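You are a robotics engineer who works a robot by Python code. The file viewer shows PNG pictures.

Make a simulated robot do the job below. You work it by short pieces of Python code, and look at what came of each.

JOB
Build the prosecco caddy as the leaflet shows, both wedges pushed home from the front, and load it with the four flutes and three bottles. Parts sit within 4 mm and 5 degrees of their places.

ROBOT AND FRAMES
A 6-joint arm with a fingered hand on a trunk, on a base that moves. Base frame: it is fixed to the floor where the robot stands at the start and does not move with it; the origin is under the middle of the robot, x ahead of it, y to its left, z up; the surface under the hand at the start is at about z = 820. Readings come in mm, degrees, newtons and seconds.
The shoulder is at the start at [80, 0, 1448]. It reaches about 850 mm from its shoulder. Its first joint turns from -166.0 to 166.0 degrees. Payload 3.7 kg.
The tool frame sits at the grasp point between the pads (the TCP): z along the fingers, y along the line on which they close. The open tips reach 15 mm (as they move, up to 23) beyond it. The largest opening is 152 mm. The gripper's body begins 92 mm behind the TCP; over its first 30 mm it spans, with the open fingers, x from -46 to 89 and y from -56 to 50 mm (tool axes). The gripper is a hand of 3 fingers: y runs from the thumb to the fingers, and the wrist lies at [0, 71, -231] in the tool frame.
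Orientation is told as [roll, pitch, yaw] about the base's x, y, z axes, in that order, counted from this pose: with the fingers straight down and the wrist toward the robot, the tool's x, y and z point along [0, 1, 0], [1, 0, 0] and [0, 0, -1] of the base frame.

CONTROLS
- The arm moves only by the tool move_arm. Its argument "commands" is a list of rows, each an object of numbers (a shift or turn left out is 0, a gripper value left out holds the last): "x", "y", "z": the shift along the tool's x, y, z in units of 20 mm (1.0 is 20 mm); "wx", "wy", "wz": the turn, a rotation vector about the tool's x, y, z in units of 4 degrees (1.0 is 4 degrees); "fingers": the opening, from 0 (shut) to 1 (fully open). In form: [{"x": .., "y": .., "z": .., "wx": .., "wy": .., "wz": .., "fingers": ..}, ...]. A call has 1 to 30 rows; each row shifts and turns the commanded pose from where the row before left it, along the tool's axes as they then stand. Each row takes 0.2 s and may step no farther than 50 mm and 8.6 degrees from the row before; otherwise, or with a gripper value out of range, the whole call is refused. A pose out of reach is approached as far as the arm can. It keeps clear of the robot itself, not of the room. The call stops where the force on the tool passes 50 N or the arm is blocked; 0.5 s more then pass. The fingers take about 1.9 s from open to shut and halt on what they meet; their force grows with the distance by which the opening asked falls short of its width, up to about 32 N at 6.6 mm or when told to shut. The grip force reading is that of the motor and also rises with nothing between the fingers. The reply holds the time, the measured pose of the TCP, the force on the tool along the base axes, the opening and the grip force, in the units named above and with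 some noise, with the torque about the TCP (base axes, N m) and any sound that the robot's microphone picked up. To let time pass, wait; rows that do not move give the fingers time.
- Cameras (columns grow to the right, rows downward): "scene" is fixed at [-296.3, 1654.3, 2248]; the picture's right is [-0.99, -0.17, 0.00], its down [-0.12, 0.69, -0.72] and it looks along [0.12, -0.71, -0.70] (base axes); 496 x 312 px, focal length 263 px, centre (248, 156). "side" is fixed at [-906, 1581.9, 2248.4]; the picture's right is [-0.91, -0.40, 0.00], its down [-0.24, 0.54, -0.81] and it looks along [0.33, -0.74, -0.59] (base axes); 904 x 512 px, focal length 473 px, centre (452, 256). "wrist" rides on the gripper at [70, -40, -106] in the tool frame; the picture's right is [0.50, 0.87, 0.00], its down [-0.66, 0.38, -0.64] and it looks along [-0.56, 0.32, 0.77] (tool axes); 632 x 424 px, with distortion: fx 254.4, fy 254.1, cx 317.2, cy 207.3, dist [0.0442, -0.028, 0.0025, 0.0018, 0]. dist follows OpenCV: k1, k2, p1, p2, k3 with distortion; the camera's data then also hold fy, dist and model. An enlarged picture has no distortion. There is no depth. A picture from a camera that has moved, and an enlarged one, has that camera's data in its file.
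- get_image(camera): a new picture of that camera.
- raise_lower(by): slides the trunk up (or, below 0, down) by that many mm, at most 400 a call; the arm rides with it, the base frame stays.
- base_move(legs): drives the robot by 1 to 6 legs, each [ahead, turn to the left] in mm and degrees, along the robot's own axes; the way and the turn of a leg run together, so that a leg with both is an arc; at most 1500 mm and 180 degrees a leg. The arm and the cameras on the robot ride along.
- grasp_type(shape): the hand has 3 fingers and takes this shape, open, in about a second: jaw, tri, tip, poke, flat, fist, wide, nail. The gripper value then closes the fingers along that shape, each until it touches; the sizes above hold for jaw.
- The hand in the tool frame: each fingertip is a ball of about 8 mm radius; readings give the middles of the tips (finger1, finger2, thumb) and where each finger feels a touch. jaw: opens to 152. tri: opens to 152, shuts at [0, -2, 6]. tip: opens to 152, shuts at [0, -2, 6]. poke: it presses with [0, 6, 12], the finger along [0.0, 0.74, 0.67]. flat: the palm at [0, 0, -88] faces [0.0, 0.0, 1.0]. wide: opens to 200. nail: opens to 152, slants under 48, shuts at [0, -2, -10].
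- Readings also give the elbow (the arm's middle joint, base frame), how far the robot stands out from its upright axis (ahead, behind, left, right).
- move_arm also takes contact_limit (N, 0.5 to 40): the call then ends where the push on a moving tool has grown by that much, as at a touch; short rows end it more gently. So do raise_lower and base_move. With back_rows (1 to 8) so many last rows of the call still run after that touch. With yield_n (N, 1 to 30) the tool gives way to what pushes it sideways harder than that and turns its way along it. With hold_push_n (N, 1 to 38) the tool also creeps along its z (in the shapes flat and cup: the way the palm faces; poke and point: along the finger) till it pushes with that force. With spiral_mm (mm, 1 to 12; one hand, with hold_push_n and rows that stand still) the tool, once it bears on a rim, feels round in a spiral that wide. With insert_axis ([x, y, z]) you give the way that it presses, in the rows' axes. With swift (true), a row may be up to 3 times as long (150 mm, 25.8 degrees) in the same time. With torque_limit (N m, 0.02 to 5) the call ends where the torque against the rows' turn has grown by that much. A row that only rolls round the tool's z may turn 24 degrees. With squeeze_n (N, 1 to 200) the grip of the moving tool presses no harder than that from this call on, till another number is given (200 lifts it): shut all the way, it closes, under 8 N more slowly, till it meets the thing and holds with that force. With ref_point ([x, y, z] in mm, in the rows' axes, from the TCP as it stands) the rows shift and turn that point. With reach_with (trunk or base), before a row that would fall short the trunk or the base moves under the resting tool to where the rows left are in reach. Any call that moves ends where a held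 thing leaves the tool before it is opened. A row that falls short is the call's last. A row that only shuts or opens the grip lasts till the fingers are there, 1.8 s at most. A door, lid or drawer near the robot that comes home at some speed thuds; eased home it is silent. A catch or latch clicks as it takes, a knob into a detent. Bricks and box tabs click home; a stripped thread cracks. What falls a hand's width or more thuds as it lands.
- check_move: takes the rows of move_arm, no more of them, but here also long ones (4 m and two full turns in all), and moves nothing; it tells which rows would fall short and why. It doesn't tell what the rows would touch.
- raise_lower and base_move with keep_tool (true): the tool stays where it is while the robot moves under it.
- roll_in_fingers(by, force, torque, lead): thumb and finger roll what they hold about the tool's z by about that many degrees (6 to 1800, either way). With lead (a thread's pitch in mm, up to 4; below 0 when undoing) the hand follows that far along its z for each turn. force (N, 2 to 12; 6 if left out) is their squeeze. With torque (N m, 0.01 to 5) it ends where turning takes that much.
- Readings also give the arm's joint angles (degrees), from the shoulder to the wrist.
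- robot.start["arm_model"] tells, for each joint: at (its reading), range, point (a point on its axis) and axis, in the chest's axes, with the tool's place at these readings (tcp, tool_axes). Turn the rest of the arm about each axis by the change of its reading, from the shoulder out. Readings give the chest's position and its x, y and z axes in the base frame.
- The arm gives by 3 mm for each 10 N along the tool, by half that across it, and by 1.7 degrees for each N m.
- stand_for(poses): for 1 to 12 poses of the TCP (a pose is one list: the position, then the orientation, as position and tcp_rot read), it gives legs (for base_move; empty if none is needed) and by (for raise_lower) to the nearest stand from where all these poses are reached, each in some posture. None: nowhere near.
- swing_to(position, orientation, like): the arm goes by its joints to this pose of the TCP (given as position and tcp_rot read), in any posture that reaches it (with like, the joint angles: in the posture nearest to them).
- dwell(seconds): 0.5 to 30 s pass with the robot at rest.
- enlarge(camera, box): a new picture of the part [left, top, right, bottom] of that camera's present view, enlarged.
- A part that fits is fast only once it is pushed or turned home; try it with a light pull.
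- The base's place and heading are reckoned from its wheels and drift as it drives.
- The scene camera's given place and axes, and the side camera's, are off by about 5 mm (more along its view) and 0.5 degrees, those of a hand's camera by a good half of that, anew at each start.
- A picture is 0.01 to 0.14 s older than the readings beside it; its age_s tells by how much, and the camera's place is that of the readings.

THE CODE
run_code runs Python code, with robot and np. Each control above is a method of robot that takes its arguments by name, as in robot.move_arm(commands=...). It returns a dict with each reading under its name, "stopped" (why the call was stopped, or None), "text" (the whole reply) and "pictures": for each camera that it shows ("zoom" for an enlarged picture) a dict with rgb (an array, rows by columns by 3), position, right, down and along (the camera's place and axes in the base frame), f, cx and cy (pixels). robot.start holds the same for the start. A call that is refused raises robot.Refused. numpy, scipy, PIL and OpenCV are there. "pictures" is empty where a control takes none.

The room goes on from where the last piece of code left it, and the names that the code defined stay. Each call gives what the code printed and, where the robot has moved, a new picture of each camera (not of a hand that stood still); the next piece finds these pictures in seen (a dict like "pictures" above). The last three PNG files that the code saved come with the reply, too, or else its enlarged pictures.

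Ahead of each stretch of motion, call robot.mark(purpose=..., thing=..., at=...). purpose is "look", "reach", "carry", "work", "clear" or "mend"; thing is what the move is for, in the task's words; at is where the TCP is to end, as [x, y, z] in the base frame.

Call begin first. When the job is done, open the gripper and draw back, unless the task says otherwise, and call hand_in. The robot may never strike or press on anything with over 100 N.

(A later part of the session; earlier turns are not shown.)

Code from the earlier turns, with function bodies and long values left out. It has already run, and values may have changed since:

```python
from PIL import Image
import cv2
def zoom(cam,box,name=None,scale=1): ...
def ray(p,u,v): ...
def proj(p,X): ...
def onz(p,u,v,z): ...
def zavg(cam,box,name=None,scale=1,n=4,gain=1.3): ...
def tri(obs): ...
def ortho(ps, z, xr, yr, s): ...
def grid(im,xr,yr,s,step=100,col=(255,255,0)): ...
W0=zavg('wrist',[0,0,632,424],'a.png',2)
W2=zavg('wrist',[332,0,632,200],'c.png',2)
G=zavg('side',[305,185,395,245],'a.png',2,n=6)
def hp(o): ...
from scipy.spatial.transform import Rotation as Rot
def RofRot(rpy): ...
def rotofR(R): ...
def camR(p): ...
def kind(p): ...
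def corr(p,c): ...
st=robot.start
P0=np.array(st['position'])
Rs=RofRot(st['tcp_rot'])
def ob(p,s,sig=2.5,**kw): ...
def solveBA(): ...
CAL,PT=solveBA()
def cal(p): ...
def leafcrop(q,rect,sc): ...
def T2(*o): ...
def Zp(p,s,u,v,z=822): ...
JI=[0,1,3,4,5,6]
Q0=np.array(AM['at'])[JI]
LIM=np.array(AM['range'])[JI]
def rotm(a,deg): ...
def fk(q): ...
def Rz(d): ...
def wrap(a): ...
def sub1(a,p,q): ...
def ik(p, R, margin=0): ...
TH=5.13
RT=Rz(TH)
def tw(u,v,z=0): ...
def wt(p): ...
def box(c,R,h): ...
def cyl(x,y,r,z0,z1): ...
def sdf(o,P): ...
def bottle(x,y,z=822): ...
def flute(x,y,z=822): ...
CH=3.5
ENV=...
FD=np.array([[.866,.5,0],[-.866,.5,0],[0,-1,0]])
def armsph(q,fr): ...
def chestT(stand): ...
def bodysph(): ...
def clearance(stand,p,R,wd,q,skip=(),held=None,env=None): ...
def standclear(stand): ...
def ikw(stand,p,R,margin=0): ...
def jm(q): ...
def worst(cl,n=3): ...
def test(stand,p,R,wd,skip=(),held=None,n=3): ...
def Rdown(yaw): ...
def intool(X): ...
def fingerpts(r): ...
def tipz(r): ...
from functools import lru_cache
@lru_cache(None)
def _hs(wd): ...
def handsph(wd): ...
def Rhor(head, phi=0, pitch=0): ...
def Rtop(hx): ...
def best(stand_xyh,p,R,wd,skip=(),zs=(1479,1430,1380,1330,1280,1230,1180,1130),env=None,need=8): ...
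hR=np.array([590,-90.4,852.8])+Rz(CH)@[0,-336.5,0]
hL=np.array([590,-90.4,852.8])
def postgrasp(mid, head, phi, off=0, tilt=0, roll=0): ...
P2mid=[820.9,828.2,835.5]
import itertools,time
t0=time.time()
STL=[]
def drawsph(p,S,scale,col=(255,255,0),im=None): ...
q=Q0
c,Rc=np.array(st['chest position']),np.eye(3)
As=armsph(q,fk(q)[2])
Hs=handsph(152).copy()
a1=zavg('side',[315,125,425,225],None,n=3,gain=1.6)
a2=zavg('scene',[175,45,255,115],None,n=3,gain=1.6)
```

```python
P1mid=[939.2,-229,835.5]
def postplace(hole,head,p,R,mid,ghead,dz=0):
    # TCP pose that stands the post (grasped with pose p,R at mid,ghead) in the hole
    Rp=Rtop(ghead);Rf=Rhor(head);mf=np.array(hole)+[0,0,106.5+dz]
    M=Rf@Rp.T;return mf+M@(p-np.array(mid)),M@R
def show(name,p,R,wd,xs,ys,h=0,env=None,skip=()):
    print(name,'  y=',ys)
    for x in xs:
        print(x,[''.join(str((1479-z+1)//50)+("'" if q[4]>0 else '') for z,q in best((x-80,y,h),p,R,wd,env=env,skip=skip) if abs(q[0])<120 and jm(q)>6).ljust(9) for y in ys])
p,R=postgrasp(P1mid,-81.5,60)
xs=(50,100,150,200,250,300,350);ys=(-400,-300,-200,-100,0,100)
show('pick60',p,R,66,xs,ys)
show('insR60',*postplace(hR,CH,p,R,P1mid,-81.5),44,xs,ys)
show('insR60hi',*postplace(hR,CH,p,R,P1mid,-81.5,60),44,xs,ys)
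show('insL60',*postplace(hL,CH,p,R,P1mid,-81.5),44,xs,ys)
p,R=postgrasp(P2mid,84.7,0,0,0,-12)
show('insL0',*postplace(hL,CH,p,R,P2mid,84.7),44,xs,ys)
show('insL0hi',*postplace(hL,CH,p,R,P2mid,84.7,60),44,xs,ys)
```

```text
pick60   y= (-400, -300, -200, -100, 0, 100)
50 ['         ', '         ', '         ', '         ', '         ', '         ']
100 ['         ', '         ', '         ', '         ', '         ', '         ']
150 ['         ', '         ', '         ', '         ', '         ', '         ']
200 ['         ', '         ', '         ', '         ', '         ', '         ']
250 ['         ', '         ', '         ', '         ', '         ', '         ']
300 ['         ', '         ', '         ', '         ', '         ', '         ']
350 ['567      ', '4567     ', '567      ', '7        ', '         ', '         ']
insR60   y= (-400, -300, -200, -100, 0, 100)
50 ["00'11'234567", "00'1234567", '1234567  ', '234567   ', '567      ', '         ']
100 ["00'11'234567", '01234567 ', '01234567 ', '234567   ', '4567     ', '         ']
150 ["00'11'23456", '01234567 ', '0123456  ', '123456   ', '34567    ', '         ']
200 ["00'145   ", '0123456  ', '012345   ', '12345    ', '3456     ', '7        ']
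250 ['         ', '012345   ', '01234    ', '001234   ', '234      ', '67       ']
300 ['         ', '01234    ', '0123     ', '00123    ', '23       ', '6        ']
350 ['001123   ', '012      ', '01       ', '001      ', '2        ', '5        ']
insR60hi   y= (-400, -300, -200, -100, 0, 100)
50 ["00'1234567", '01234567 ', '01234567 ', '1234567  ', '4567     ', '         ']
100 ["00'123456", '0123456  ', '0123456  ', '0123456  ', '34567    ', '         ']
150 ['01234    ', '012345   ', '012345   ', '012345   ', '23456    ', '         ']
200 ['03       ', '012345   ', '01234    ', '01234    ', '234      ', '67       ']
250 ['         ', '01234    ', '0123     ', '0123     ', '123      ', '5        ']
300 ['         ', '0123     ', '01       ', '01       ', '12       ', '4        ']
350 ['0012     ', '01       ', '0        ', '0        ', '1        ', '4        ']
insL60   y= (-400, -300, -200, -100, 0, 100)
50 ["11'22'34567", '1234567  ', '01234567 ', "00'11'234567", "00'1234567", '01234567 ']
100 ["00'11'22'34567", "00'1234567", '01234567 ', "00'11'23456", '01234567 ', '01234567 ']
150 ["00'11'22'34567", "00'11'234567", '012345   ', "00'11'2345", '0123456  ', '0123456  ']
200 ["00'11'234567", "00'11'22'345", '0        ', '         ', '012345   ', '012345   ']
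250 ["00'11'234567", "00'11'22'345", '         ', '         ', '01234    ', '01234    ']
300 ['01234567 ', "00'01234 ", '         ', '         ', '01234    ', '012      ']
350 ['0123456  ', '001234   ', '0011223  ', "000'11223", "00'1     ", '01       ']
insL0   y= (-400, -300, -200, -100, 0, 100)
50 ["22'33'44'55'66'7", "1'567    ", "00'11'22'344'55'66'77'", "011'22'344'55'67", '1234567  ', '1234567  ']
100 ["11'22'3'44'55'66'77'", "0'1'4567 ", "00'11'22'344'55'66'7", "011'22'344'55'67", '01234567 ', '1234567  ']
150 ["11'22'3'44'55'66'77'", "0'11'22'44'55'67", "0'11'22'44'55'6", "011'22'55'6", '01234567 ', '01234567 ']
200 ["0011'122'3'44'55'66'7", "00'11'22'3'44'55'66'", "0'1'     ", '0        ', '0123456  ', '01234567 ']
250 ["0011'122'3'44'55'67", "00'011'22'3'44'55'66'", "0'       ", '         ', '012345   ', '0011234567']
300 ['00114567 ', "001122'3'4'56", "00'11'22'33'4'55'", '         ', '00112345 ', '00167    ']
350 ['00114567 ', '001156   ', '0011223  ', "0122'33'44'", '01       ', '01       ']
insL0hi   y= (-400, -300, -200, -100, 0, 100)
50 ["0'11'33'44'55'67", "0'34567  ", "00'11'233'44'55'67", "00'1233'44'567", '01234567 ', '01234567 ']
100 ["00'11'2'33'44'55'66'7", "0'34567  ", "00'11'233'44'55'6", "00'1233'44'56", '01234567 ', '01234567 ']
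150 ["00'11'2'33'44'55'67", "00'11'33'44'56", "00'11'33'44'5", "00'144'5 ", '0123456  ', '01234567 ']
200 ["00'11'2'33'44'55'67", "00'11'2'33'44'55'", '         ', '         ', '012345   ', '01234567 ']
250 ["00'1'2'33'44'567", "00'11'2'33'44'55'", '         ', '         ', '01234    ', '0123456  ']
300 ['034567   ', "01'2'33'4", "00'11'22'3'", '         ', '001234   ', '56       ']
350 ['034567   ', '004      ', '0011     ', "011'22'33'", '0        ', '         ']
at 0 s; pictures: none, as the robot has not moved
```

```python
from scipy.spatial.transform import Slerp
TW=[np.eye(3),np.zeros(3)]   # true = R*reckoned + t
LAST=robot.start
def upd(r):
    global LAST
    LAST=r;return r
def cur(r=None):
    r=r or LAST;return TW[0]@np.array(r['position'])+TW[1],TW[0]@RofRot(r['tcp_rot'])
def curq(r=None): return np.array((r or LAST)['joint angles'])[JI]
def curstand(r=None):
    r=r or LAST;c=TW[0]@np.array(r['chest position'])+TW[1];x=TW[0]@np.array(r['chest axes'][0])
    return (c[0],c[1],np.degrees(np.arctan2(x[1],x[0])),c[2])
def torec(p): return [round(float(a),1) for a in TW[0].T@(np.asarray(p,float)-TW[1])]
def plan(start,keys,sm=2.5,w=7.0):
    # start=(p,R,width); keys=[(p,R,width,mm per row)]
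    K=20;P=[np.array(start[0],float)];Rr=[start[1]];Wd=[start[2]]
    for p,R,wd,v in keys:
        p=np.array(p,float);p0,Ra,w0=P[-1],Rr[-1],Wd[-1];wd=w0 if wd is None else wd;R=Ra if R is None else R
        rv=Rot.from_matrix(Ra.T@R).as_rotvec()
        n=max(1,int(np.ceil(K*max(np.linalg.norm(p-p0)/v,np.degrees(np.linalg.norm(rv))/w,abs(wd-w0)/16))))
        for i in range(1,n+1):
            P.append(p0+(p-p0)*i/n);Rr.append(Ra@Rot.from_rotvec(rv*i/n).as_matrix());Wd.append(w0+(wd-w0)*i/n)
    qs=Rot.from_matrix(np.array(Rr)).as_quat()
    for i in range(1,len(qs)):
        if qs[i]@qs[i-1]<0: qs[i]*=-1
    X=np.hstack([np.array(P),qs,np.array(Wd)[:,None]]);m=max(1,int(sm*K))
    X=np.vstack([np.repeat(X[:1],m,0),X,np.repeat(X[-1:],m,0)]);cs=np.vstack([np.zeros((1,8)),np.cumsum(X,0)]);X=(cs[m:]-cs[:-m])/m
    n=int(np.ceil((len(X)-1)/K));idx=np.round(np.linspace(0,len(X)-1,n+1)).astype(int)
    return [(X[i,:3],Rot.from_quat(X[i,3:7]).as_matrix(),X[i,7]) for i in idx]
def rows(ps,fing=True):
    out=[]
    for (p0,Ra,_),(p1,Rb,wd) in zip(ps[:-1],ps[1:]):
        d=Ra.T@(p1-p0)/20;rv=np.degrees(Rot.from_matrix(Ra.T@Rb).as_rotvec())/4
        r=dict(zip(['x','y','z','wx','wy','wz'],[float(a) for a in (*d,*rv)]))
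        if fing: r['fingers']=float(np.clip(wd/152,0,1))
        out.append(r)
    return out
def sim(ps,stand,q,held=None,skip=(),verbose=True,n=4,env=None):
    qs=[];cl={};ms=0
    for i,(p,R,wd) in enumerate(ps):
        st_=stand[i] if isinstance(stand,list) else stand
        s=ikw(st_,p,R)
        if not s:
            if verbose: print('  NO IK at',i,'of',len(ps),np.round(p),'last q',np.round(q))
            return None
        qn=min(s,key=lambda a:np.abs(a-q).max());ms=max(ms,np.abs(qn-q).max()) if i else 0;q=qn;qs.append(q)
        for k,v in clearance(st_,p,R,wd,q,skip,held,env).items():
            if v<cl.get(k,(1e9,))[0]: cl[k]=(v,i)
    qs=np.array(qs);w_=sorted(cl.items(),key=lambda t:t[1][0])
    if verbose:
        print('  rows',len(ps)-1,'max step',round(ms),'jm',round(min(jm(a) for a in qs)),'min|q5|',round(np.abs(qs[:,4]).min()),'q0',np.round(qs[0]),'q1',np.round(q))
        print('  ',[(k[0]+'/'+k[1],round(float(v[0])),v[1]) for k,v in w_[:n]])
    return dict(q=q,qs=qs,step=ms,jm=min(jm(a) for a in qs),cl=w_[0][1][0],cls=w_)
def postsph(p,R,mid,head):
    Rp=Rtop(head);S=[(*(R.T@(np.array(mid)+Rp@[s,0,0]-p)),15 if abs(s)<106 else 11) for s in (-120,-95,-70,-45,-20,5,30,55,80,100,120,135)];return np.array(S)
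def legs_end(s,legs):
    x,y,h=s[:3];out=[]
    for d,a in legs:
        n=int(max(abs(d)/40,abs(a)/6))+1
        for i in range(n):
            hm=np.radians(h+a/n/2);x+=d/n*np.cos(hm);y+=d/n*np.sin(hm);h+=a/n;out.append((x,y,h,s[3]))
    return out
def ride(stands,q):
    p,R,_=fk(q);return [(Rz(s[2])@p+[s[0],s[1],s[3]],Rz(s[2])@R) for s in stands]
for roll in (0,5,-5):
    pg,Rg=postgrasp(P1mid,-81.5,0,0,0,roll);print('roll',roll,pg);test((280,-40,-12,1270),pg,Rg,66,skip=(('table','fing'),),n=5)
pg,Rg=postgrasp(P1mid,-81.5,0,0,0,5);pi_,Ri=postplace(hL,CH,pg,Rg,P1mid,-81.5);print(pi_,rotofR(Ri))
for s in [(280,-40,-12),(260,-20,-8),(240,-20,-8),(100,-10,-8),(20,0,-8)]:
    print(s)
    for z in (1448,1380,1300,1220): test((*s,z),pi_,Ri,44)
```

```text
roll 0 [ 931.98 -230.08  848.8 ]
   [  8.  47.  55.  20. -66. 149.] jm 23 [(('rail', 'fing'), 17), (('wall', 'hand'), 19), (('wall', 'fing'), 22), (('column', 'arm'), 69), (('rail', 'hand'), 91)]
roll 5 [ 930.86 -230.25  848.11]
   [  9.  42.  62.  23. -65. 148.] jm 24 [(('rail', 'fing'), 15), (('wall', 'fing'), 27), (('wall', 'hand'), 30), (('column', 'arm'), 69), (('rail', 'hand'), 85)]
roll -5 [ 933.15 -229.9   849.39]
   [  7.  52.  45.  17. -66. 150.] jm 22 [(('wall', 'hand'), 9), (('wall', 'fing'), 18), (('rail', 'fing'), 19), (('column', 'arm'), 69), (('wall', 'arm'), 78)]
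[577.93 -99.59 959.3 ] [ 90.   -0.  -81.5]
(280, -40, -12)
   [-103.  -51.   80. -134.  -69. -110.] jm 15 [(('plate', 'fing'), 56), (('plate', 'hand'), 59), (('column', 'arm'), 69)]
   [-103.  -61.  100. -131.  -63. -118.] jm 5 [(('plate', 'fing'), 56), (('plate', 'hand'), 59), (('column', 'arm'), 69)]
  no ik
  no ik
(260, -20, -8)
   [-105.  -52.   77. -129.  -74. -109.] jm 14 [(('plate', 'fing'), 56), (('plate', 'hand'), 59), (('column', 'arm'), 69)]
   [-105.  -64.   97. -126.  -68. -117.] jm 2 [(('plate', 'fing'), 56), (('plate', 'hand'), 59), (('column', 'arm'), 69)]
  no ik
  no ik
(240, -20, -8)
   [-111.  -53.   76. -123.  -77. -110.] jm 13 [(('plate', 'fing'), 56), (('plate', 'hand'), 59), (('column', 'arm'), 69)]
   [-111.  -64.   97. -120.  -72. -118.] jm 2 [(('plate', 'fing'), 56), (('plate', 'hand'), 59), (('column', 'arm'), 69)]
  no ik
  no ik
(100, -10, -8)
   [ 37.   1.  63.  88. -93. -26.] jm 22 [(('plate', 'fing'), 56), (('plate', 'hand'), 59), (('column', 'arm'), 69)]
   [-143.  -55.   63.  -94.  -89.  -98.] jm 11 [(('plate', 'fing'), 56), (('plate', 'hand'), 59), (('column', 'arm'), 69)]
   [ 37.  -5.  86.  89. -94.  -9.] jm 21 [(('plate', 'fing'), 56), (('plate', 'hand'), 59), (('column', 'arm'), 69)]
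   [ 37.  -7. 105.  91. -94.   8.] jm 21 [(('plate', 'fing'), 56), (('plate', 'hand'), 59), (('column', 'arm'), 69)]
   [ 37.  -5. 121.  92. -93.  26.] jm 22 [(('plate', 'fing'), 56), (('plate', 'hand'), 59), (('column', 'arm'), 69)]
(20, 0, -8)
   [ 28.  15.  44.  93. -86. -32.] jm 29 [(('plate', 'fing'), 56), (('plate', 'hand'), 59), (('column', 'arm'), 69)]
   [-152.  -52.   44.  -85.  -89.  -81.] jm 12 [(('plate', 'fing'), 56), (('plate', 'hand'), 59), (('column', 'arm'), 69)]
   [ 28.   7.  72.  91. -85. -11.] jm 30 [(('plate', 'fing'), 56), (('plate', 'hand'), 59), (('column', 'arm'), 69)]
   [ 28.   4.  93.  89. -85.   7.] jm 30 [(('plate', 'fing'), 56), (('plate', 'hand'), 59), (('column', 'arm'), 69)]
   [ 28.   6. 108.  88. -85.  24.] jm 30 [(('plate', 'fing'), 56), (('plate', 'hand'), 59), (('column', 'arm'), 69)]
at 0 s; pictures: none, as the robot has not moved
```

```python
def jplan(stand,qa,qb,wa,wb,vias=(),v=42,w=7.5):
    c,Rc=chestT(stand);Q=[qa,*vias,qb];s=np.linspace(0,1,400)
    from scipy.special import comb
    n=len(Q)-1;qq=sum(comb(n,i)*(s**i*(1-s)**(n-i))[:,None]*np.array(Q[i]) for i in range(n+1))
    keys=[]
    for t,q in list(zip(s,qq))[21::21]:
        p,R,_=fk(q);keys.append((Rc@p+c,Rc@R,wa+(wb-wa)*t,v))
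    return keys
pg,Rg=postgrasp(P1mid,-81.5,0)
S0=curstand();legsA=[[400,-15]];SA=legs_end(S0,legsA);print(S0,SA[-1])
ppre=pg+[0,0,85];qpre=[q for q in ikw(SA[-1],ppre,Rg) if abs(q[0])<100][0];print(qpre)
keys=jplan(S0,curq(),qpre,152,66);ps=plan((*cur(),152),keys,sm=2)
o=sim(ps,S0,curq())
print(np.round([p for p,_,_ in ps][::3]))
o2=sim([(p,R,66) for p,R in ride(SA,qpre)],SA,qpre);print(standclear(SA[-1]))
o3=sim(plan((ppre,Rg,66),[(pg,Rg,66,20)]),SA[-1],qpre)
rw=rows(ps);print(len(rw));print(robot.check_move(commands=rw[:30])['text'])
```

```text
(np.float64(1.3), np.float64(-0.5), np.float64(0.0), np.float64(1448.1)) (np.float64(396.75570509014534), np.float64(-52.56273126030227), np.float64(-14.999999999999998), np.float64(1448.1))
[  8.33  21.8   80.19  21.46 -67.97 146.18]
  NO IK at 0 of 29 [ 474. -233.  923.] last q [  27.   46.   34.  -18. -115.  -29.]
[[ 474. -233.  923.]
 [ 501. -241.  917.]
 [ 531. -249.  917.]
 [ 551. -249.  921.]
 [ 560. -239.  926.]
 [ 562. -219.  928.]
 [ 560. -187.  927.]
 [ 558. -144.  924.]
 [ 560.  -92.  925.]
 [ 564.  -38.  933.]]
  rows 10 max step 0 jm 26 min|q5| 68 q0 [  8.  22.  80.  21. -68. 146.] q1 [  8.  22.  80.  21. -68. 146.]
   [('wall/hand', 19, 10), ('wall/fing', 22, 10), ('mill/fing', 51, 0), ('plate/fing', 58, 0)]
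48.77931773973836
  rows 7 max step 5 jm 26 min|q5| 50 q0 [  8.  22.  80.  21. -68. 146.] q1 [  8.  23.  59.  26. -50. 137.]
   [('table/fing', 3, 7), ('rail/fing', 17, 7), ('wall/hand', 19, 0), ('wall/fing', 22, 0)]
28
every row is in reach
fingertips at the last pose, as now bent (base frame): [[555.0, -117.0, 927.0], [497.0, 17.0, 927.0], [641.0, 0.0, 928.0]]
at 0 s; pictures: scene, wrist, side
```

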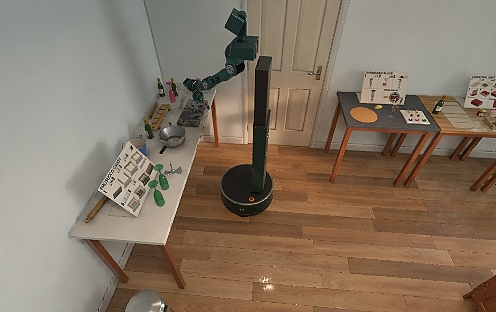

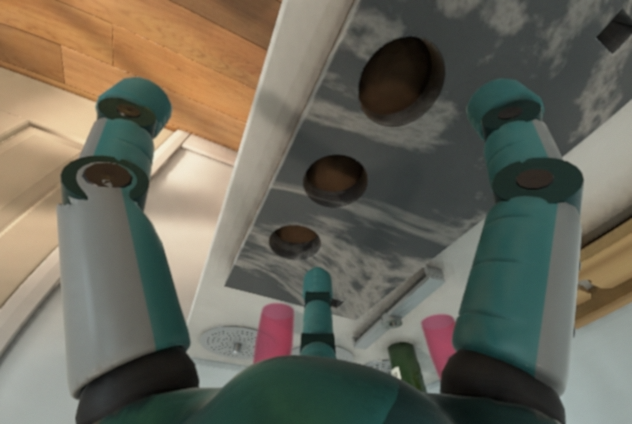

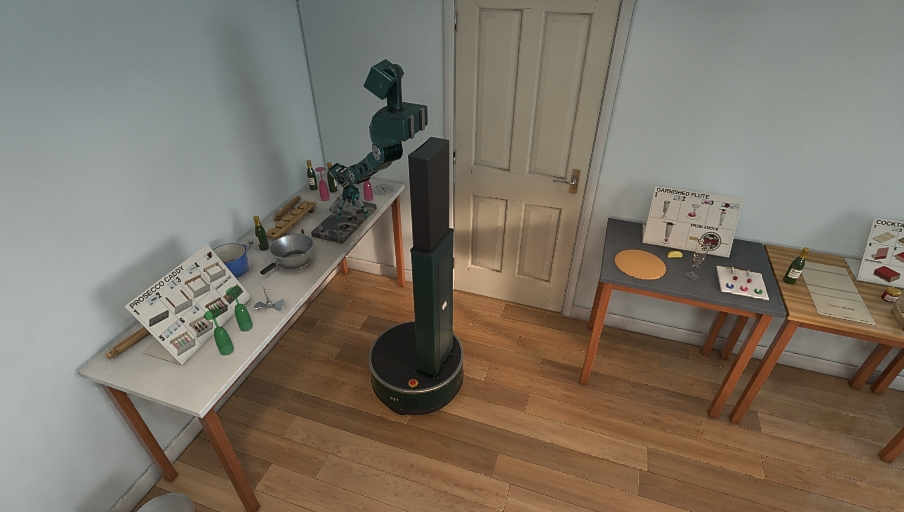

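```python
LIM[4,0]=-115.6
ppre=pg+[-50,0,90];qpre=[q for q in ikw(SA[-1],ppre,Rg) if abs(q[0])<100][0];print(qpre)
keys=jplan(S0,curq(),qpre,152,66);ps=plan((*cur(),152),keys,sm=2)
o=sim(ps,S0,curq())
o2=sim([(p,R,66) for p,R in ride(SA,qpre)],SA,qpre)
def status(r):
    p,R=cur(r);print('stop:',r['stopped'],'| p',np.round(p,1),'rot',np.round(rotofR(R),1),'w',r['width'],'g',r['grip_force'],'F',r['wrist_force'],'T',r['ft_torque'],'q',np.round(curq(r)),'stand',np.round(curstand(r),1))
def go(ps,fing=True,**kw):
    rw=rows(ps,fing);n=int(np.ceil(len(rw)/30));k=int(np.ceil(len(rw)/n))
    for i in range(0,len(rw),k):
        r=upd(robot.move_arm(commands=rw[i:i+k],**kw))
        if r['stopped']: break
    status(r);p,R=cur();print('  err',np.round(p-ps[-1][0],1),np.round(np.degrees(Rot.from_matrix(R@ps[-1][1].T).as_rotvec()),1))
    return r
if o and o['cl']>20:
    robot.mark(purpose='reach',thing='first post',at=torec(ps[-1][0]))
    r=go(ps);print(r['text'])
```

```text
[ 11.34  14.04  93.14  22.48 -73.87 145.38]
  rows 28 max step 7 jm 0 min|q5| 74 q0 [  27.   45.   35.  -19. -116.  -29.] q1 [ 11.  14.  93.  22. -74. 145.]
   [('plate/fing', 13, 10), ('table/fing', 43, 10), ('mill/fing', 62, 28), ('column/arm', 69, 0)]
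  rows 10 max step 0 jm 27 min|q5| 74 q0 [ 11.  14.  93.  22. -74. 145.] q1 [ 11.  14.  93.  22. -74. 145.]
   [('plate/fing', 63, 3), ('rail/fing', 63, 8), ('column/arm', 69, 1), ('wall/hand', 69, 10)]
at 0 s; pictures: none, as the robot has not moved
```

```python
via=(curq()+qpre)/2+[0,10,4,0,6,0]
keys=jplan(S0,curq(),qpre,152,66,vias=[via]);ps=plan((*cur(),152),keys,sm=2)
o=sim(ps,S0,curq())
if o and o['cl']>25:
    robot.mark(purpose='reach',thing='first post',at=torec(ps[-1][0]))
    r=go(ps);print(r['text'])
```

```text
rows 29 max step 7 jm 0 min|q5| 74 q0 [  27.   45.   35.  -19. -116.  -29.] q1 [ 11.  14.  93.  22. -74. 145.]
   [('plate/fing', 48, 5), ('mill/fing', 62, 29), ('column/arm', 69, 0), ('table/fing', 78, 5)]
stop: None | p [514.  -45.8 938.7] rot [   0.     0.2 -156.5] w 63.8 g 0.2 F [0.3, -0.7, 1.3] T [-0.01, -0.02, -0.01] q [ 11.  14.  93.  23. -74. 145.] stand [   1.5   -0.5    0.  1448.1]
  err [-1.9  0.5 -0.1] [ 0.1 -0.2  0. ]
time_s: 6.3
position: [514.0, -45.8, 938.7]
tcp_rot: [0.0, 0.2, -156.5]
wrist_force: [0.3, -0.7, 1.3]
ft_torque: [-0.01, -0.02, -0.01]
width: 63.8
grip_force: 0.2
shape: jaw
fingertips: [[34.2, 20.3, 6.1], [-35.1, 20.3, 5.6], [0.2, -41.1, 6.1]]
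joint angles: [11.3, 13.9, 0.0, 93.2, 22.6, -73.8, 145.3]
elbow: [193.9, -22.5, 1125.5]
joints allow a turn about the tool's z of: [20.0, -80.0]
trunk travel left (down, up): [-809.0, 31.0]
robot x, y, heading: [-0.1, 0.8, -0.1]
stands out: [605.0, 268.0, 304.0, 304.0]
chest position: [1.5, -0.5, 1448.1]
chest axes: [[1.0, 0.0, -0.0002], [0.0, 1.0, 0.0001], [0.0002, -0.0001, 1.0]]
at 6 s; pictures: scene, wrist, side
```

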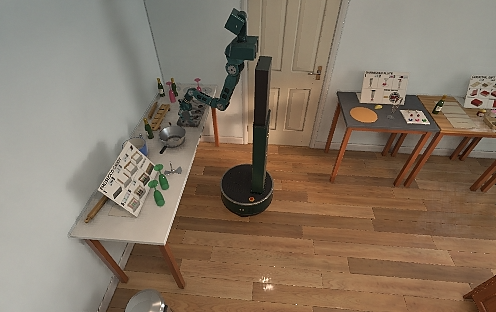

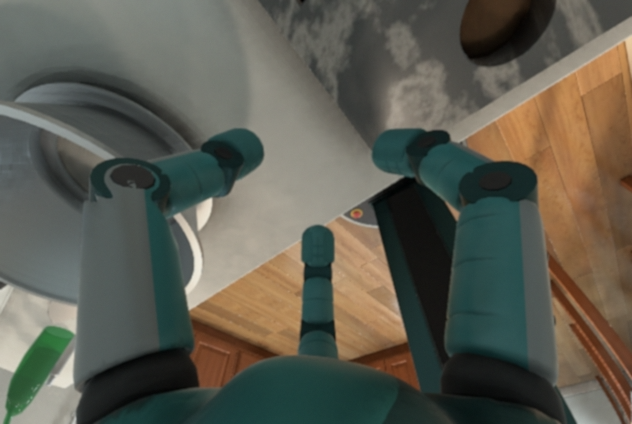

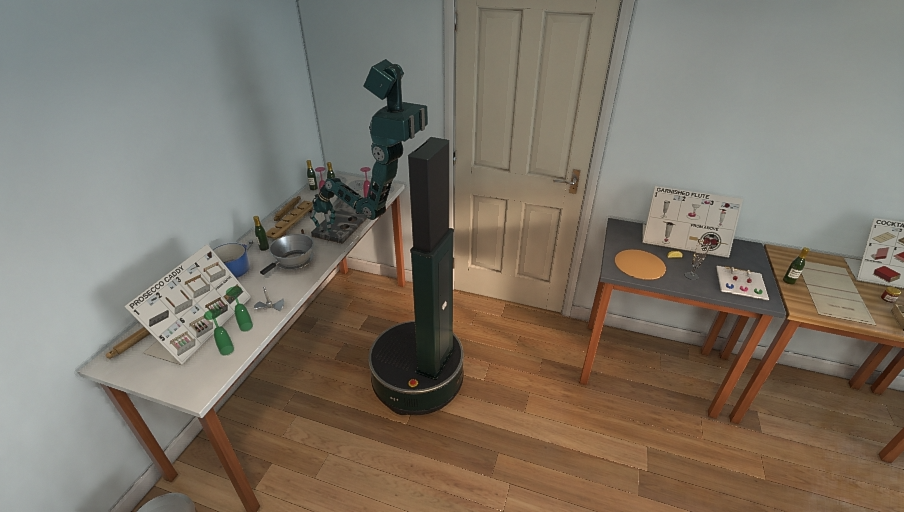

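```python
G2=zavg('side',[295,190,355,245],'a.png',2,n=4,gain=1.6);H2=zavg('scene',[168,88,205,122],'b.png',3,n=4,gain=1.6);W3=zavg('wrist',[0,0,632,424],'c.png',2)
R_W3=LAST
```

```text
at 6 s; pictures: a.png, b.png, c.png
```

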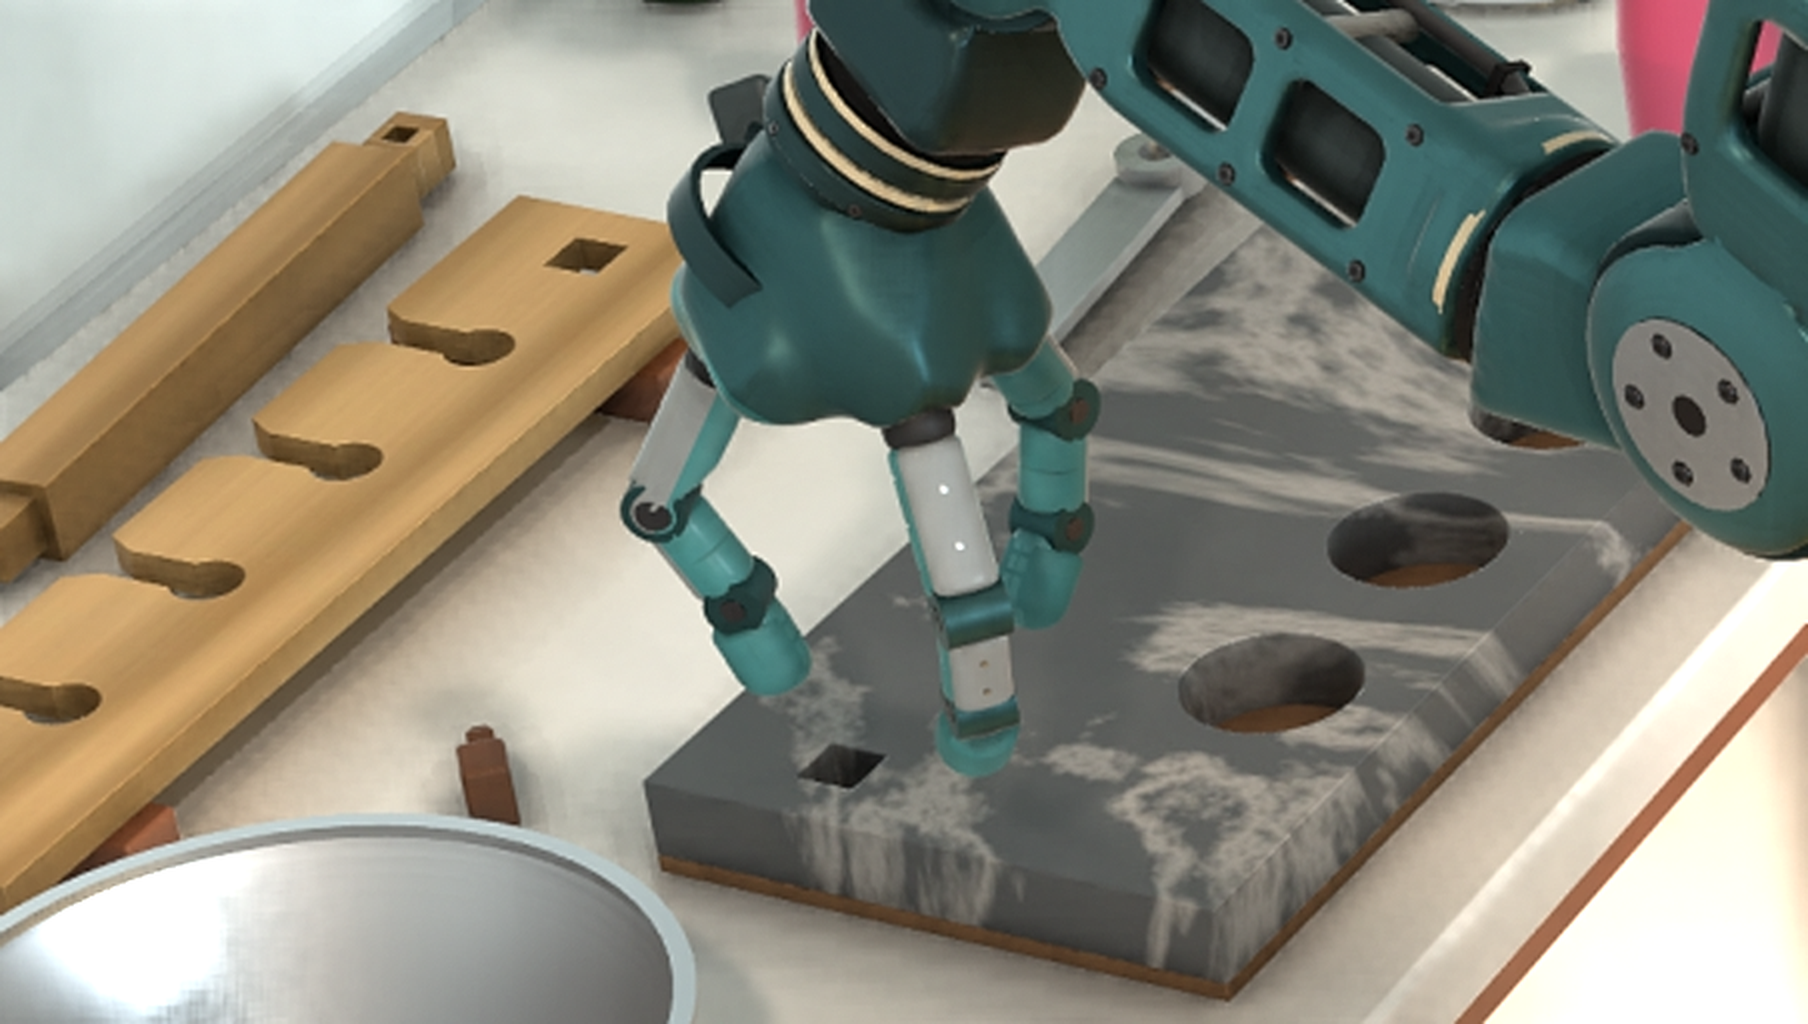

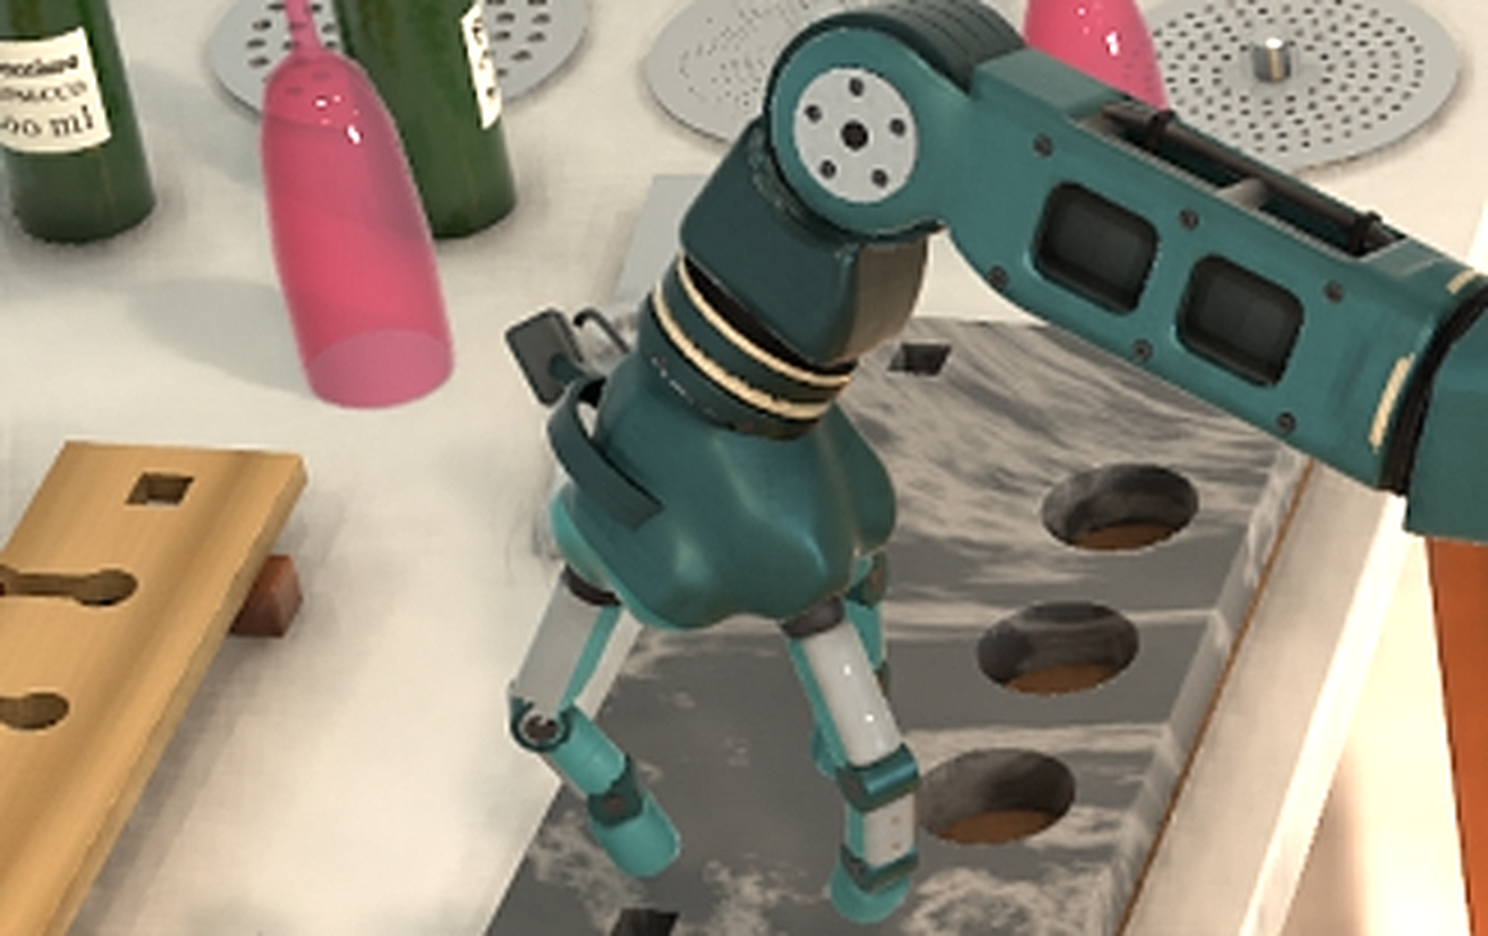

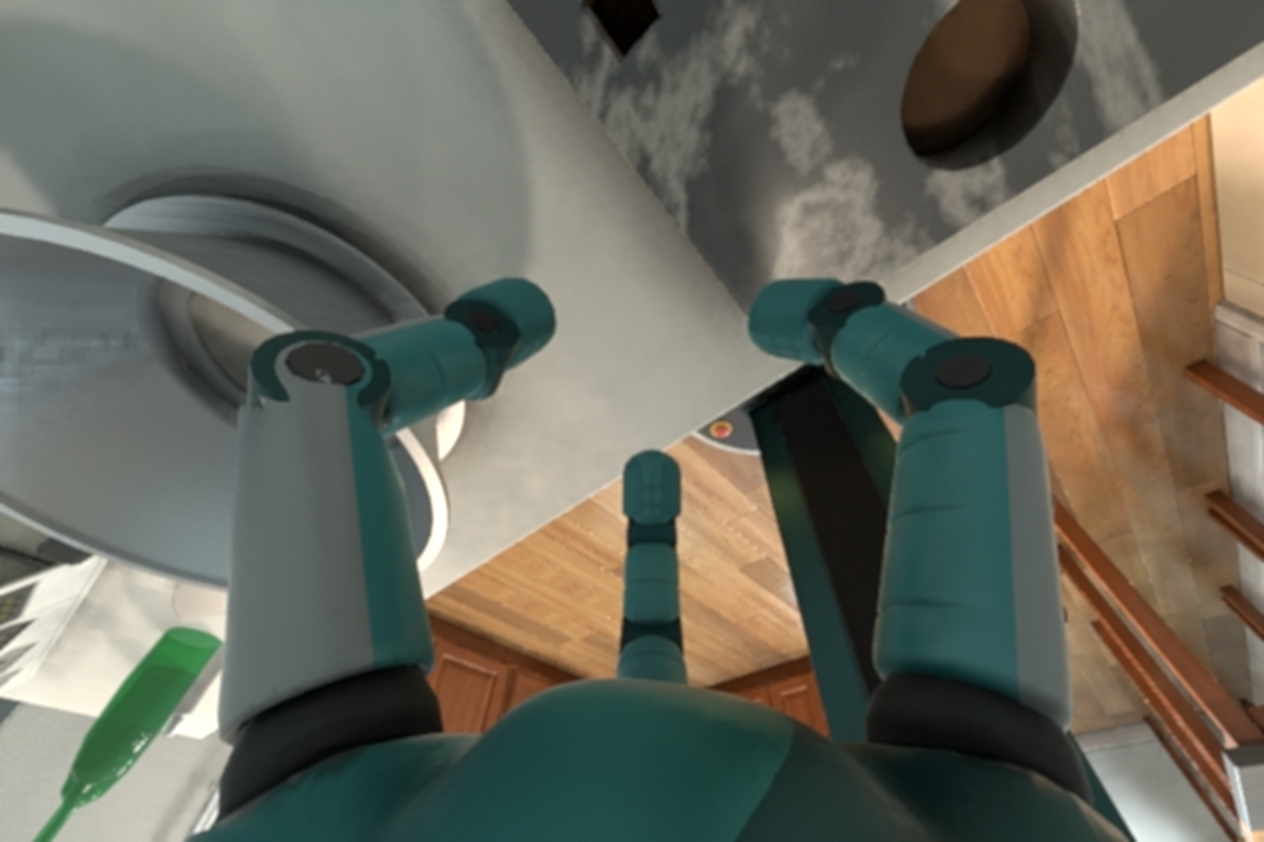

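```python
p_,R_=cur()
for n,(a,b,c) in {'th mid':((651,515),(541,725),(324,362)),'th dist':((731,608),(616,803),(482,320))}.items():
    X,r=T2((G2,2,*a),(H2,3,*b),(W3,2,*c));print(n,R_.T@(X-p_),r)
X,r=T2((G2,2,1078,410),(W3,2,963,370));print('f1 mid',R_.T@(X-p_),r)
X,r=T2((G2,2,1075,527),(W3,2,846,298));print('f1 dist',R_.T@(X-p_),r)
tp=[p_+R_@np.array(t) for t in LAST['fingertips']]
print([np.round(proj(cal(G2),t)*2) for t in tp],[np.round(proj(cal(H2),t)*3) for t in tp],[np.round(proj(cal(W3),t)*2) for t in tp])
print('holeR',Zp(H2,3,920,358,852.8),hR)
W4=zavg('wrist',[230,0,590,130],None,n=4,gain=1.8)
xr=(440,660);yr=(-230,-40);s=4
o1=ortho([cal(W3),cal(W4)],852.8,xr,yr,s);o2=ortho([cal(G)],852.8,xr,yr,s);o3=ortho([cal(W0),cal(W2)],852.8,xr,yr,s)
Image.fromarray(np.hstack([grid(o,xr,yr,s,50) for o in (o1,o2,o3)])).save('a.png')
```

```text
th mid [  2.99 -67.81 -40.97] 1.8
th dist [  3.35 -50.5  -10.  ] 2.2
f1 mid [ 57.98  33.73 -38.86] 3.7
f1 dist [51.59 27.91 -4.45] 4.7
[array([1027.,  602.]), array([974., 735.]), array([780., 666.])] [array([845., 757.]), array([863., 885.]), array([652., 847.])] [array([784., 322.]), array([655., 473.]), array([527., 317.])]
holeR [ 610.36 -425.29  852.8 ] [ 610.54 -426.27  852.8 ]
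at 6 s; pictures: none, as the robot has not moved
```

```python
Image.fromarray(np.hstack([grid(o,xr,yr,s,50) for o in (o1,o2,o3)])).save('a.png')
sk=zavg('side',[95,420,205,512],None,n=2)
for h in (80,90,100,110,120): print(h,wt(Zp(sk,2,512,1022,h))[0],wt(Zp(sk,2,452,1022,h))[0],wt(Zp(sk,2,1418,20,h))[0],wt(Zp(sk,2,1368,10,h))[0])
def fingerpts(r):
    m=np.array([np.interp(r,[8,41,84],[56,66,69.5]),np.interp(r,[8,41,84],[-38,-45,-50])]);t=np.array([r,6.])
    k=m*0.4+t*0.6+[1,0];return np.array([m,k,t])
@lru_cache(None)
def _hs(wd):
    r=wd/2+8;S=[];o=fingerpts(r)
    for d in FD:
        b=d*43+[0,0,-92];m,k,t=[d*a+[0,0,z] for a,z in o]
        S+=[(*b,11),(*(b*2/3+m/3),11),(*(b/3+m*2/3),11),(*m,12),(*(m+k)/2,10),(*k,11),(*(t*.7+k*.3),10.5),(*t,8.5)]
        S+=[(*(d*28+[0,0,-112]),24)]
    S+=[(0,0,-125,42),(0,15,-155,42),(0,32,-180,42),(0,52,-206,42),(70,-40,-112,20),(52,-30,-135,20)]
    return np.array(S)
Hs=handsph(64).copy();Hs[:,:3]=Hs[:,:3]@R_.T+p_
Image.fromarray(drawsph(G2,Hs,2)).save('b.png')
```

```text
80 587.0612795272622 609.8022863084332 579.3084985171647 605.5796329902217
90 579.016882588927 601.6531222497172 571.2998184030314 597.4499225657613
100 570.972485650592 593.5039581910019 563.2911382888982 589.3202121413009
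110 562.9280887122575 585.354794132286 555.282458174765 581.1905017168405
120 554.8836917739225 577.2056300735704 547.2737780606315 573.0607912923797
at 6 s; pictures: b.png
```

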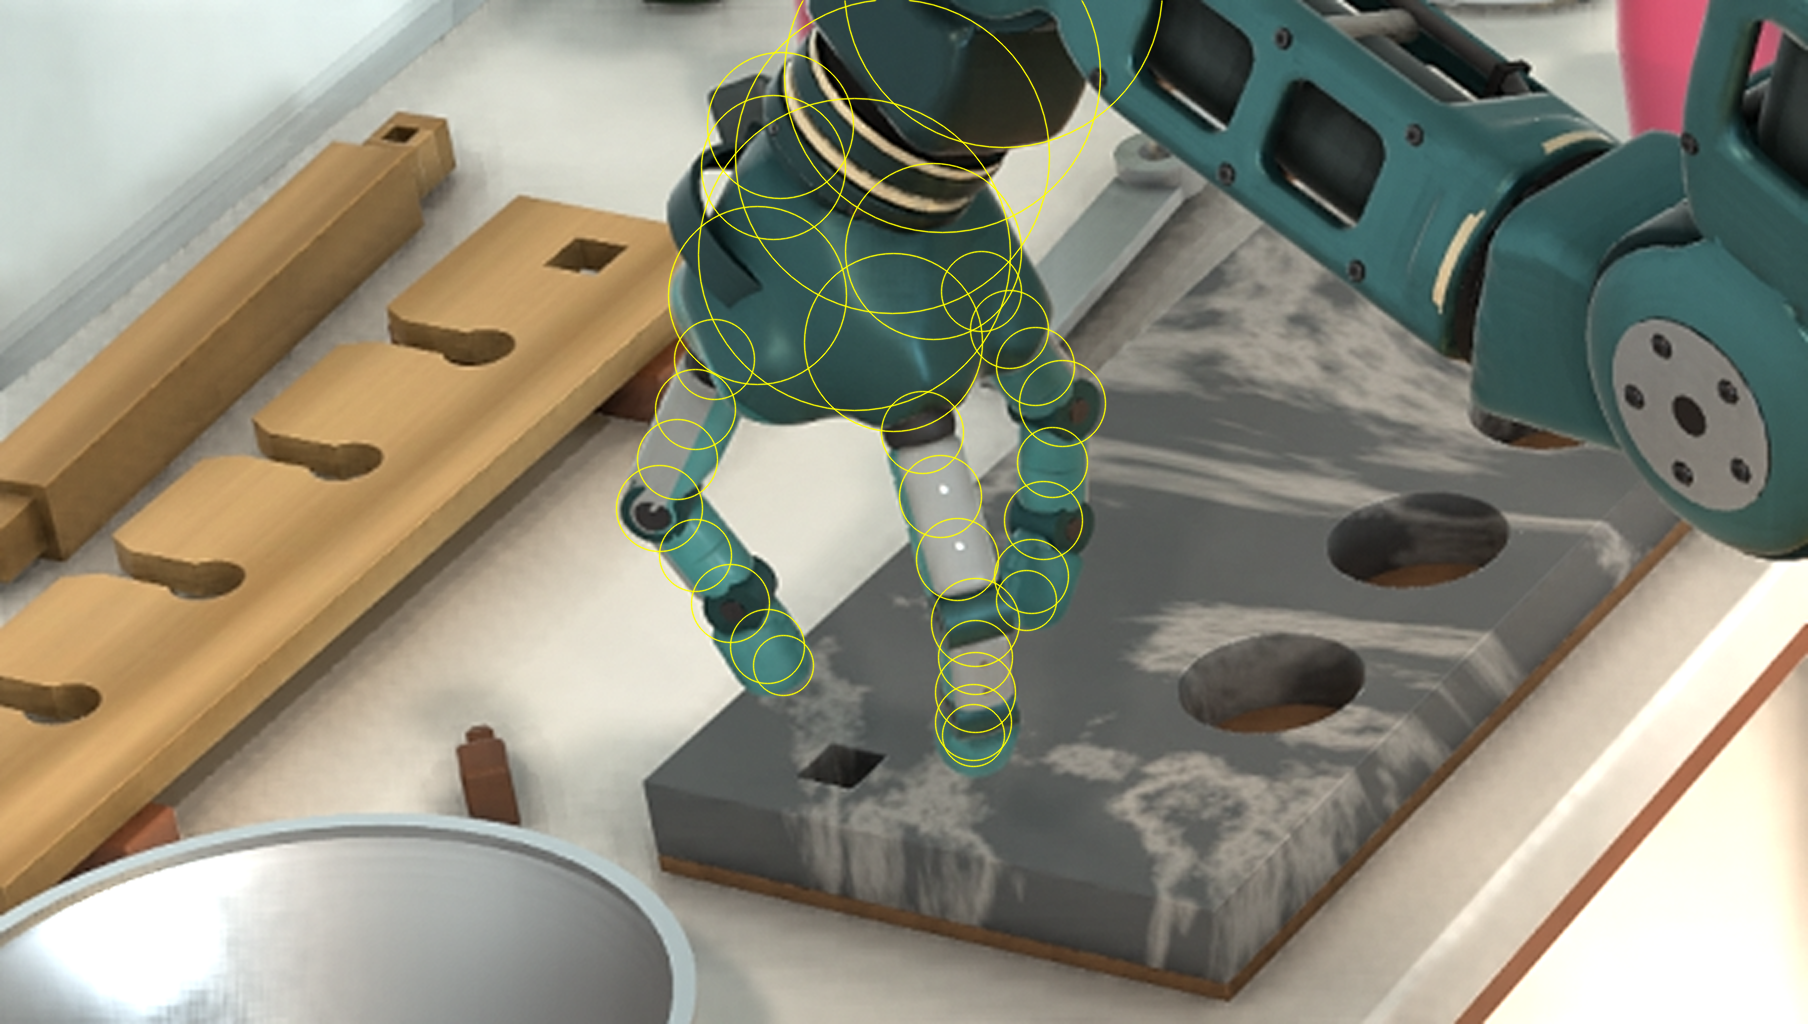

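```python
ENV['wall']=[box(tw(1094,900,1200),RT,[500,3000,1300])]
def postgrasp(mid,head,phi,off=0,tilt=0,roll=0):
    Rp=Rtop(head);Rg=Rp@rotm(np.array([1.,0,0]),roll)@rotm(np.array([0,1.,0]),tilt)
    R=Rg@Rz(-phi);sgn=-1 if phi%120==0 else 1
    return np.array(mid,float)+Rp@[off,0,0]-Rg@[0,sgn*7.3,6],R
pg,Rg=postgrasp(P1mid,-81.5,0);test(SA[-1],pg,Rg,64,n=5)
SA=legs_end(curstand(),legsA);o2=sim([(p,R,64) for p,R in ride(SA,curq())],SA,curq())
robot.mark(purpose='reach',thing='first post',at=torec(ride(SA,curq())[-1][0]))
r=upd(robot.base_move(legs=legsA));status(r);print(r['text'])
```

```text
[  8.  24.  56.  27. -48. 136.] jm 36 [(('table', 'fing'), 5), (('wall', 'fing'), 10), (('rail', 'fing'), 14), (('wall', 'hand'), 23), (('column', 'arm'), 69)]
   [   8.   24.   56. -153.   48.  -44.] jm 7 [(('table', 'fing'), 5), (('wall', 'fing'), 10), (('rail', 'fing'), 14), (('wall', 'hand'), 23), (('column', 'arm'), 69)]
  rows 10 max step 0 jm 27 min|q5| 74 q0 [ 11.  14.  93.  23. -74. 145.] q1 [ 11.  14.  93.  23. -74. 145.]
   [('wall/fing', 60, 10), ('column/arm', 69, 2), ('plate/fing', 71, 0), ('rail/fing', 72, 8)]
stop: None | p [ 863.6 -248.6  937.8] rot [   0.     0.2 -173.2] w 64.6 g 0.0 F [0.4, -0.4, 0.0] T [0.03, 0.02, -0.01] q [ 11.  14.  93.  23. -74. 145.] stand [ 383.3  -56.2  -16.7 1447.8]
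time_s: 9.2
position: [863.6, -248.6, 937.8]
tcp_rot: [0.0, 0.2, -173.2]
wrist_force: [0.4, -0.4, 0.0]
ft_torque: [0.03, 0.02, -0.01]
width: 64.6
grip_force: 0.0
shape: jaw
fingertips: [[34.8, 20.3, 6.9], [-34.8, 19.9, 6.9], [0.2, -41.1, 6.1]]
joint angles: [11.4, 14.0, 0.0, 93.2, 22.6, -73.8, 145.2]
elbow: [560.1, -133.8, 1126.3]
trunk travel left (down, up): [-809.0, 31.0]
robot x, y, heading: [383.5, -56.3, -16.6]
stands out: [607.0, 268.0, 304.0, 304.0]
chest position: [383.3, -56.2, 1447.8]
chest axes: [[0.9577, -0.2879, -0.0013], [0.2879, 0.9577, 0.0002], [0.0012, -0.0005, 1.0]]
at 9 s; pictures: scene, wrist, side
```

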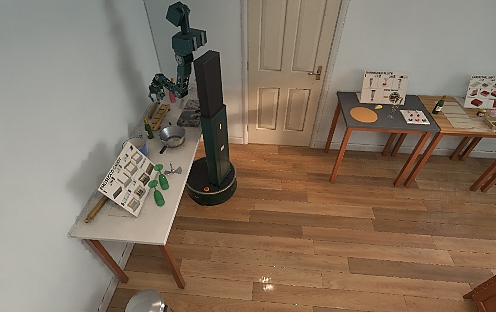

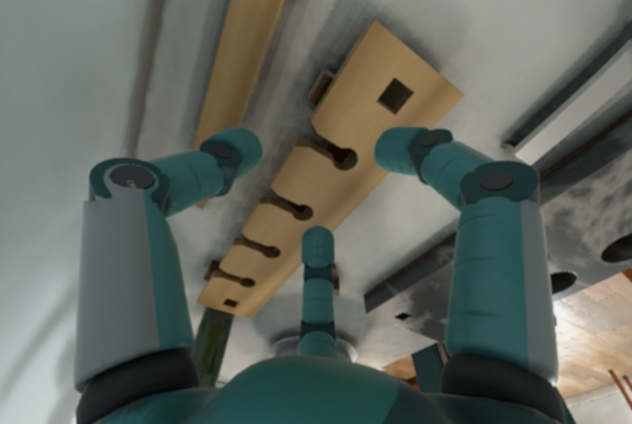

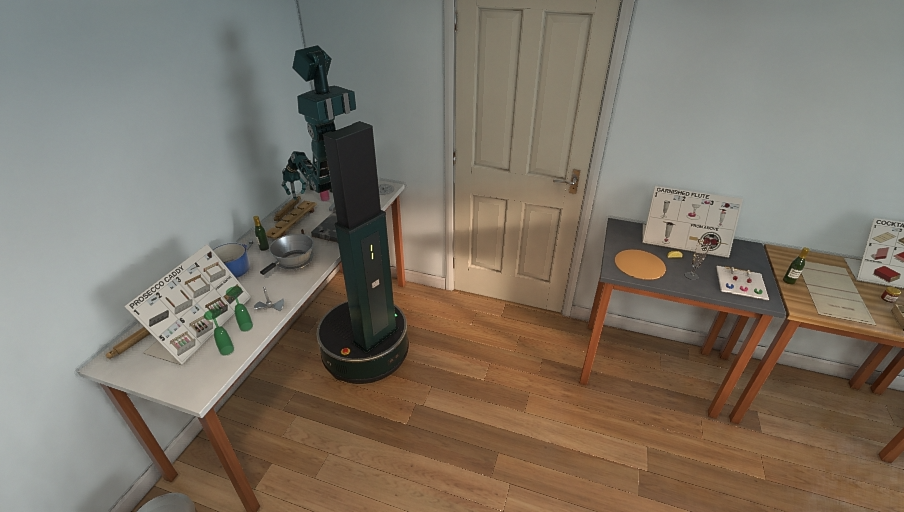

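```python
def cal(p):
    k=kind(p);q=corr(p,CAL[k])
    if k=='wrist':
        R,t=p.get('TW',(np.eye(3),np.zeros(3)))
        q['position']=R@q['position']+t
        for a in ('right','down','along'): q[a]=R@q[a]
    return q
def wz(box,name=None,scale=2,n=3,gain=1.5):
    p=zavg('wrist',box,name,scale,n,gain);p['TW']=TW;p['rd']=LAST;return p
def marks(p,pts,scale=2,name=None,lines=()):
    c=cal(p);im=cv2.resize(p['rgb'],None,fx=scale,fy=scale,interpolation=cv2.INTER_CUBIC)
    for k,X in pts.items():
        if (np.asarray(X)-c['position'])@c['along']<10: continue
        uv=proj(c,X)*scale;cv2.drawMarker(im,(int(uv[0]),int(uv[1])),(255,255,0),cv2.MARKER_CROSS,9,1);cv2.putText(im,k,(int(uv[0])+5,int(uv[1])-5),0,0.45,(255,255,0),1)
    for L in lines:
        L=np.array(L,float)
        if ((L-c['position'])@c['along']<10).any(): continue
        uv=(proj(c,L)*scale-0.5)*16;cv2.polylines(im,[np.round(uv).astype(np.int32)],False,(0,255,255),1,cv2.LINE_AA,4)
    if name: Image.fromarray(im).save(name)
    return im
W5=wz([160,0,500,230]);W6=wz([160,180,460,380])
marks(W5,PT,2,'a.png');marks(W6,PT,2,'b.png')
G3=zavg('side',[265,165,335,235],'c.png',2,n=3)
```

```text
at 9 s; pictures: a.png, b.png, c.png
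```

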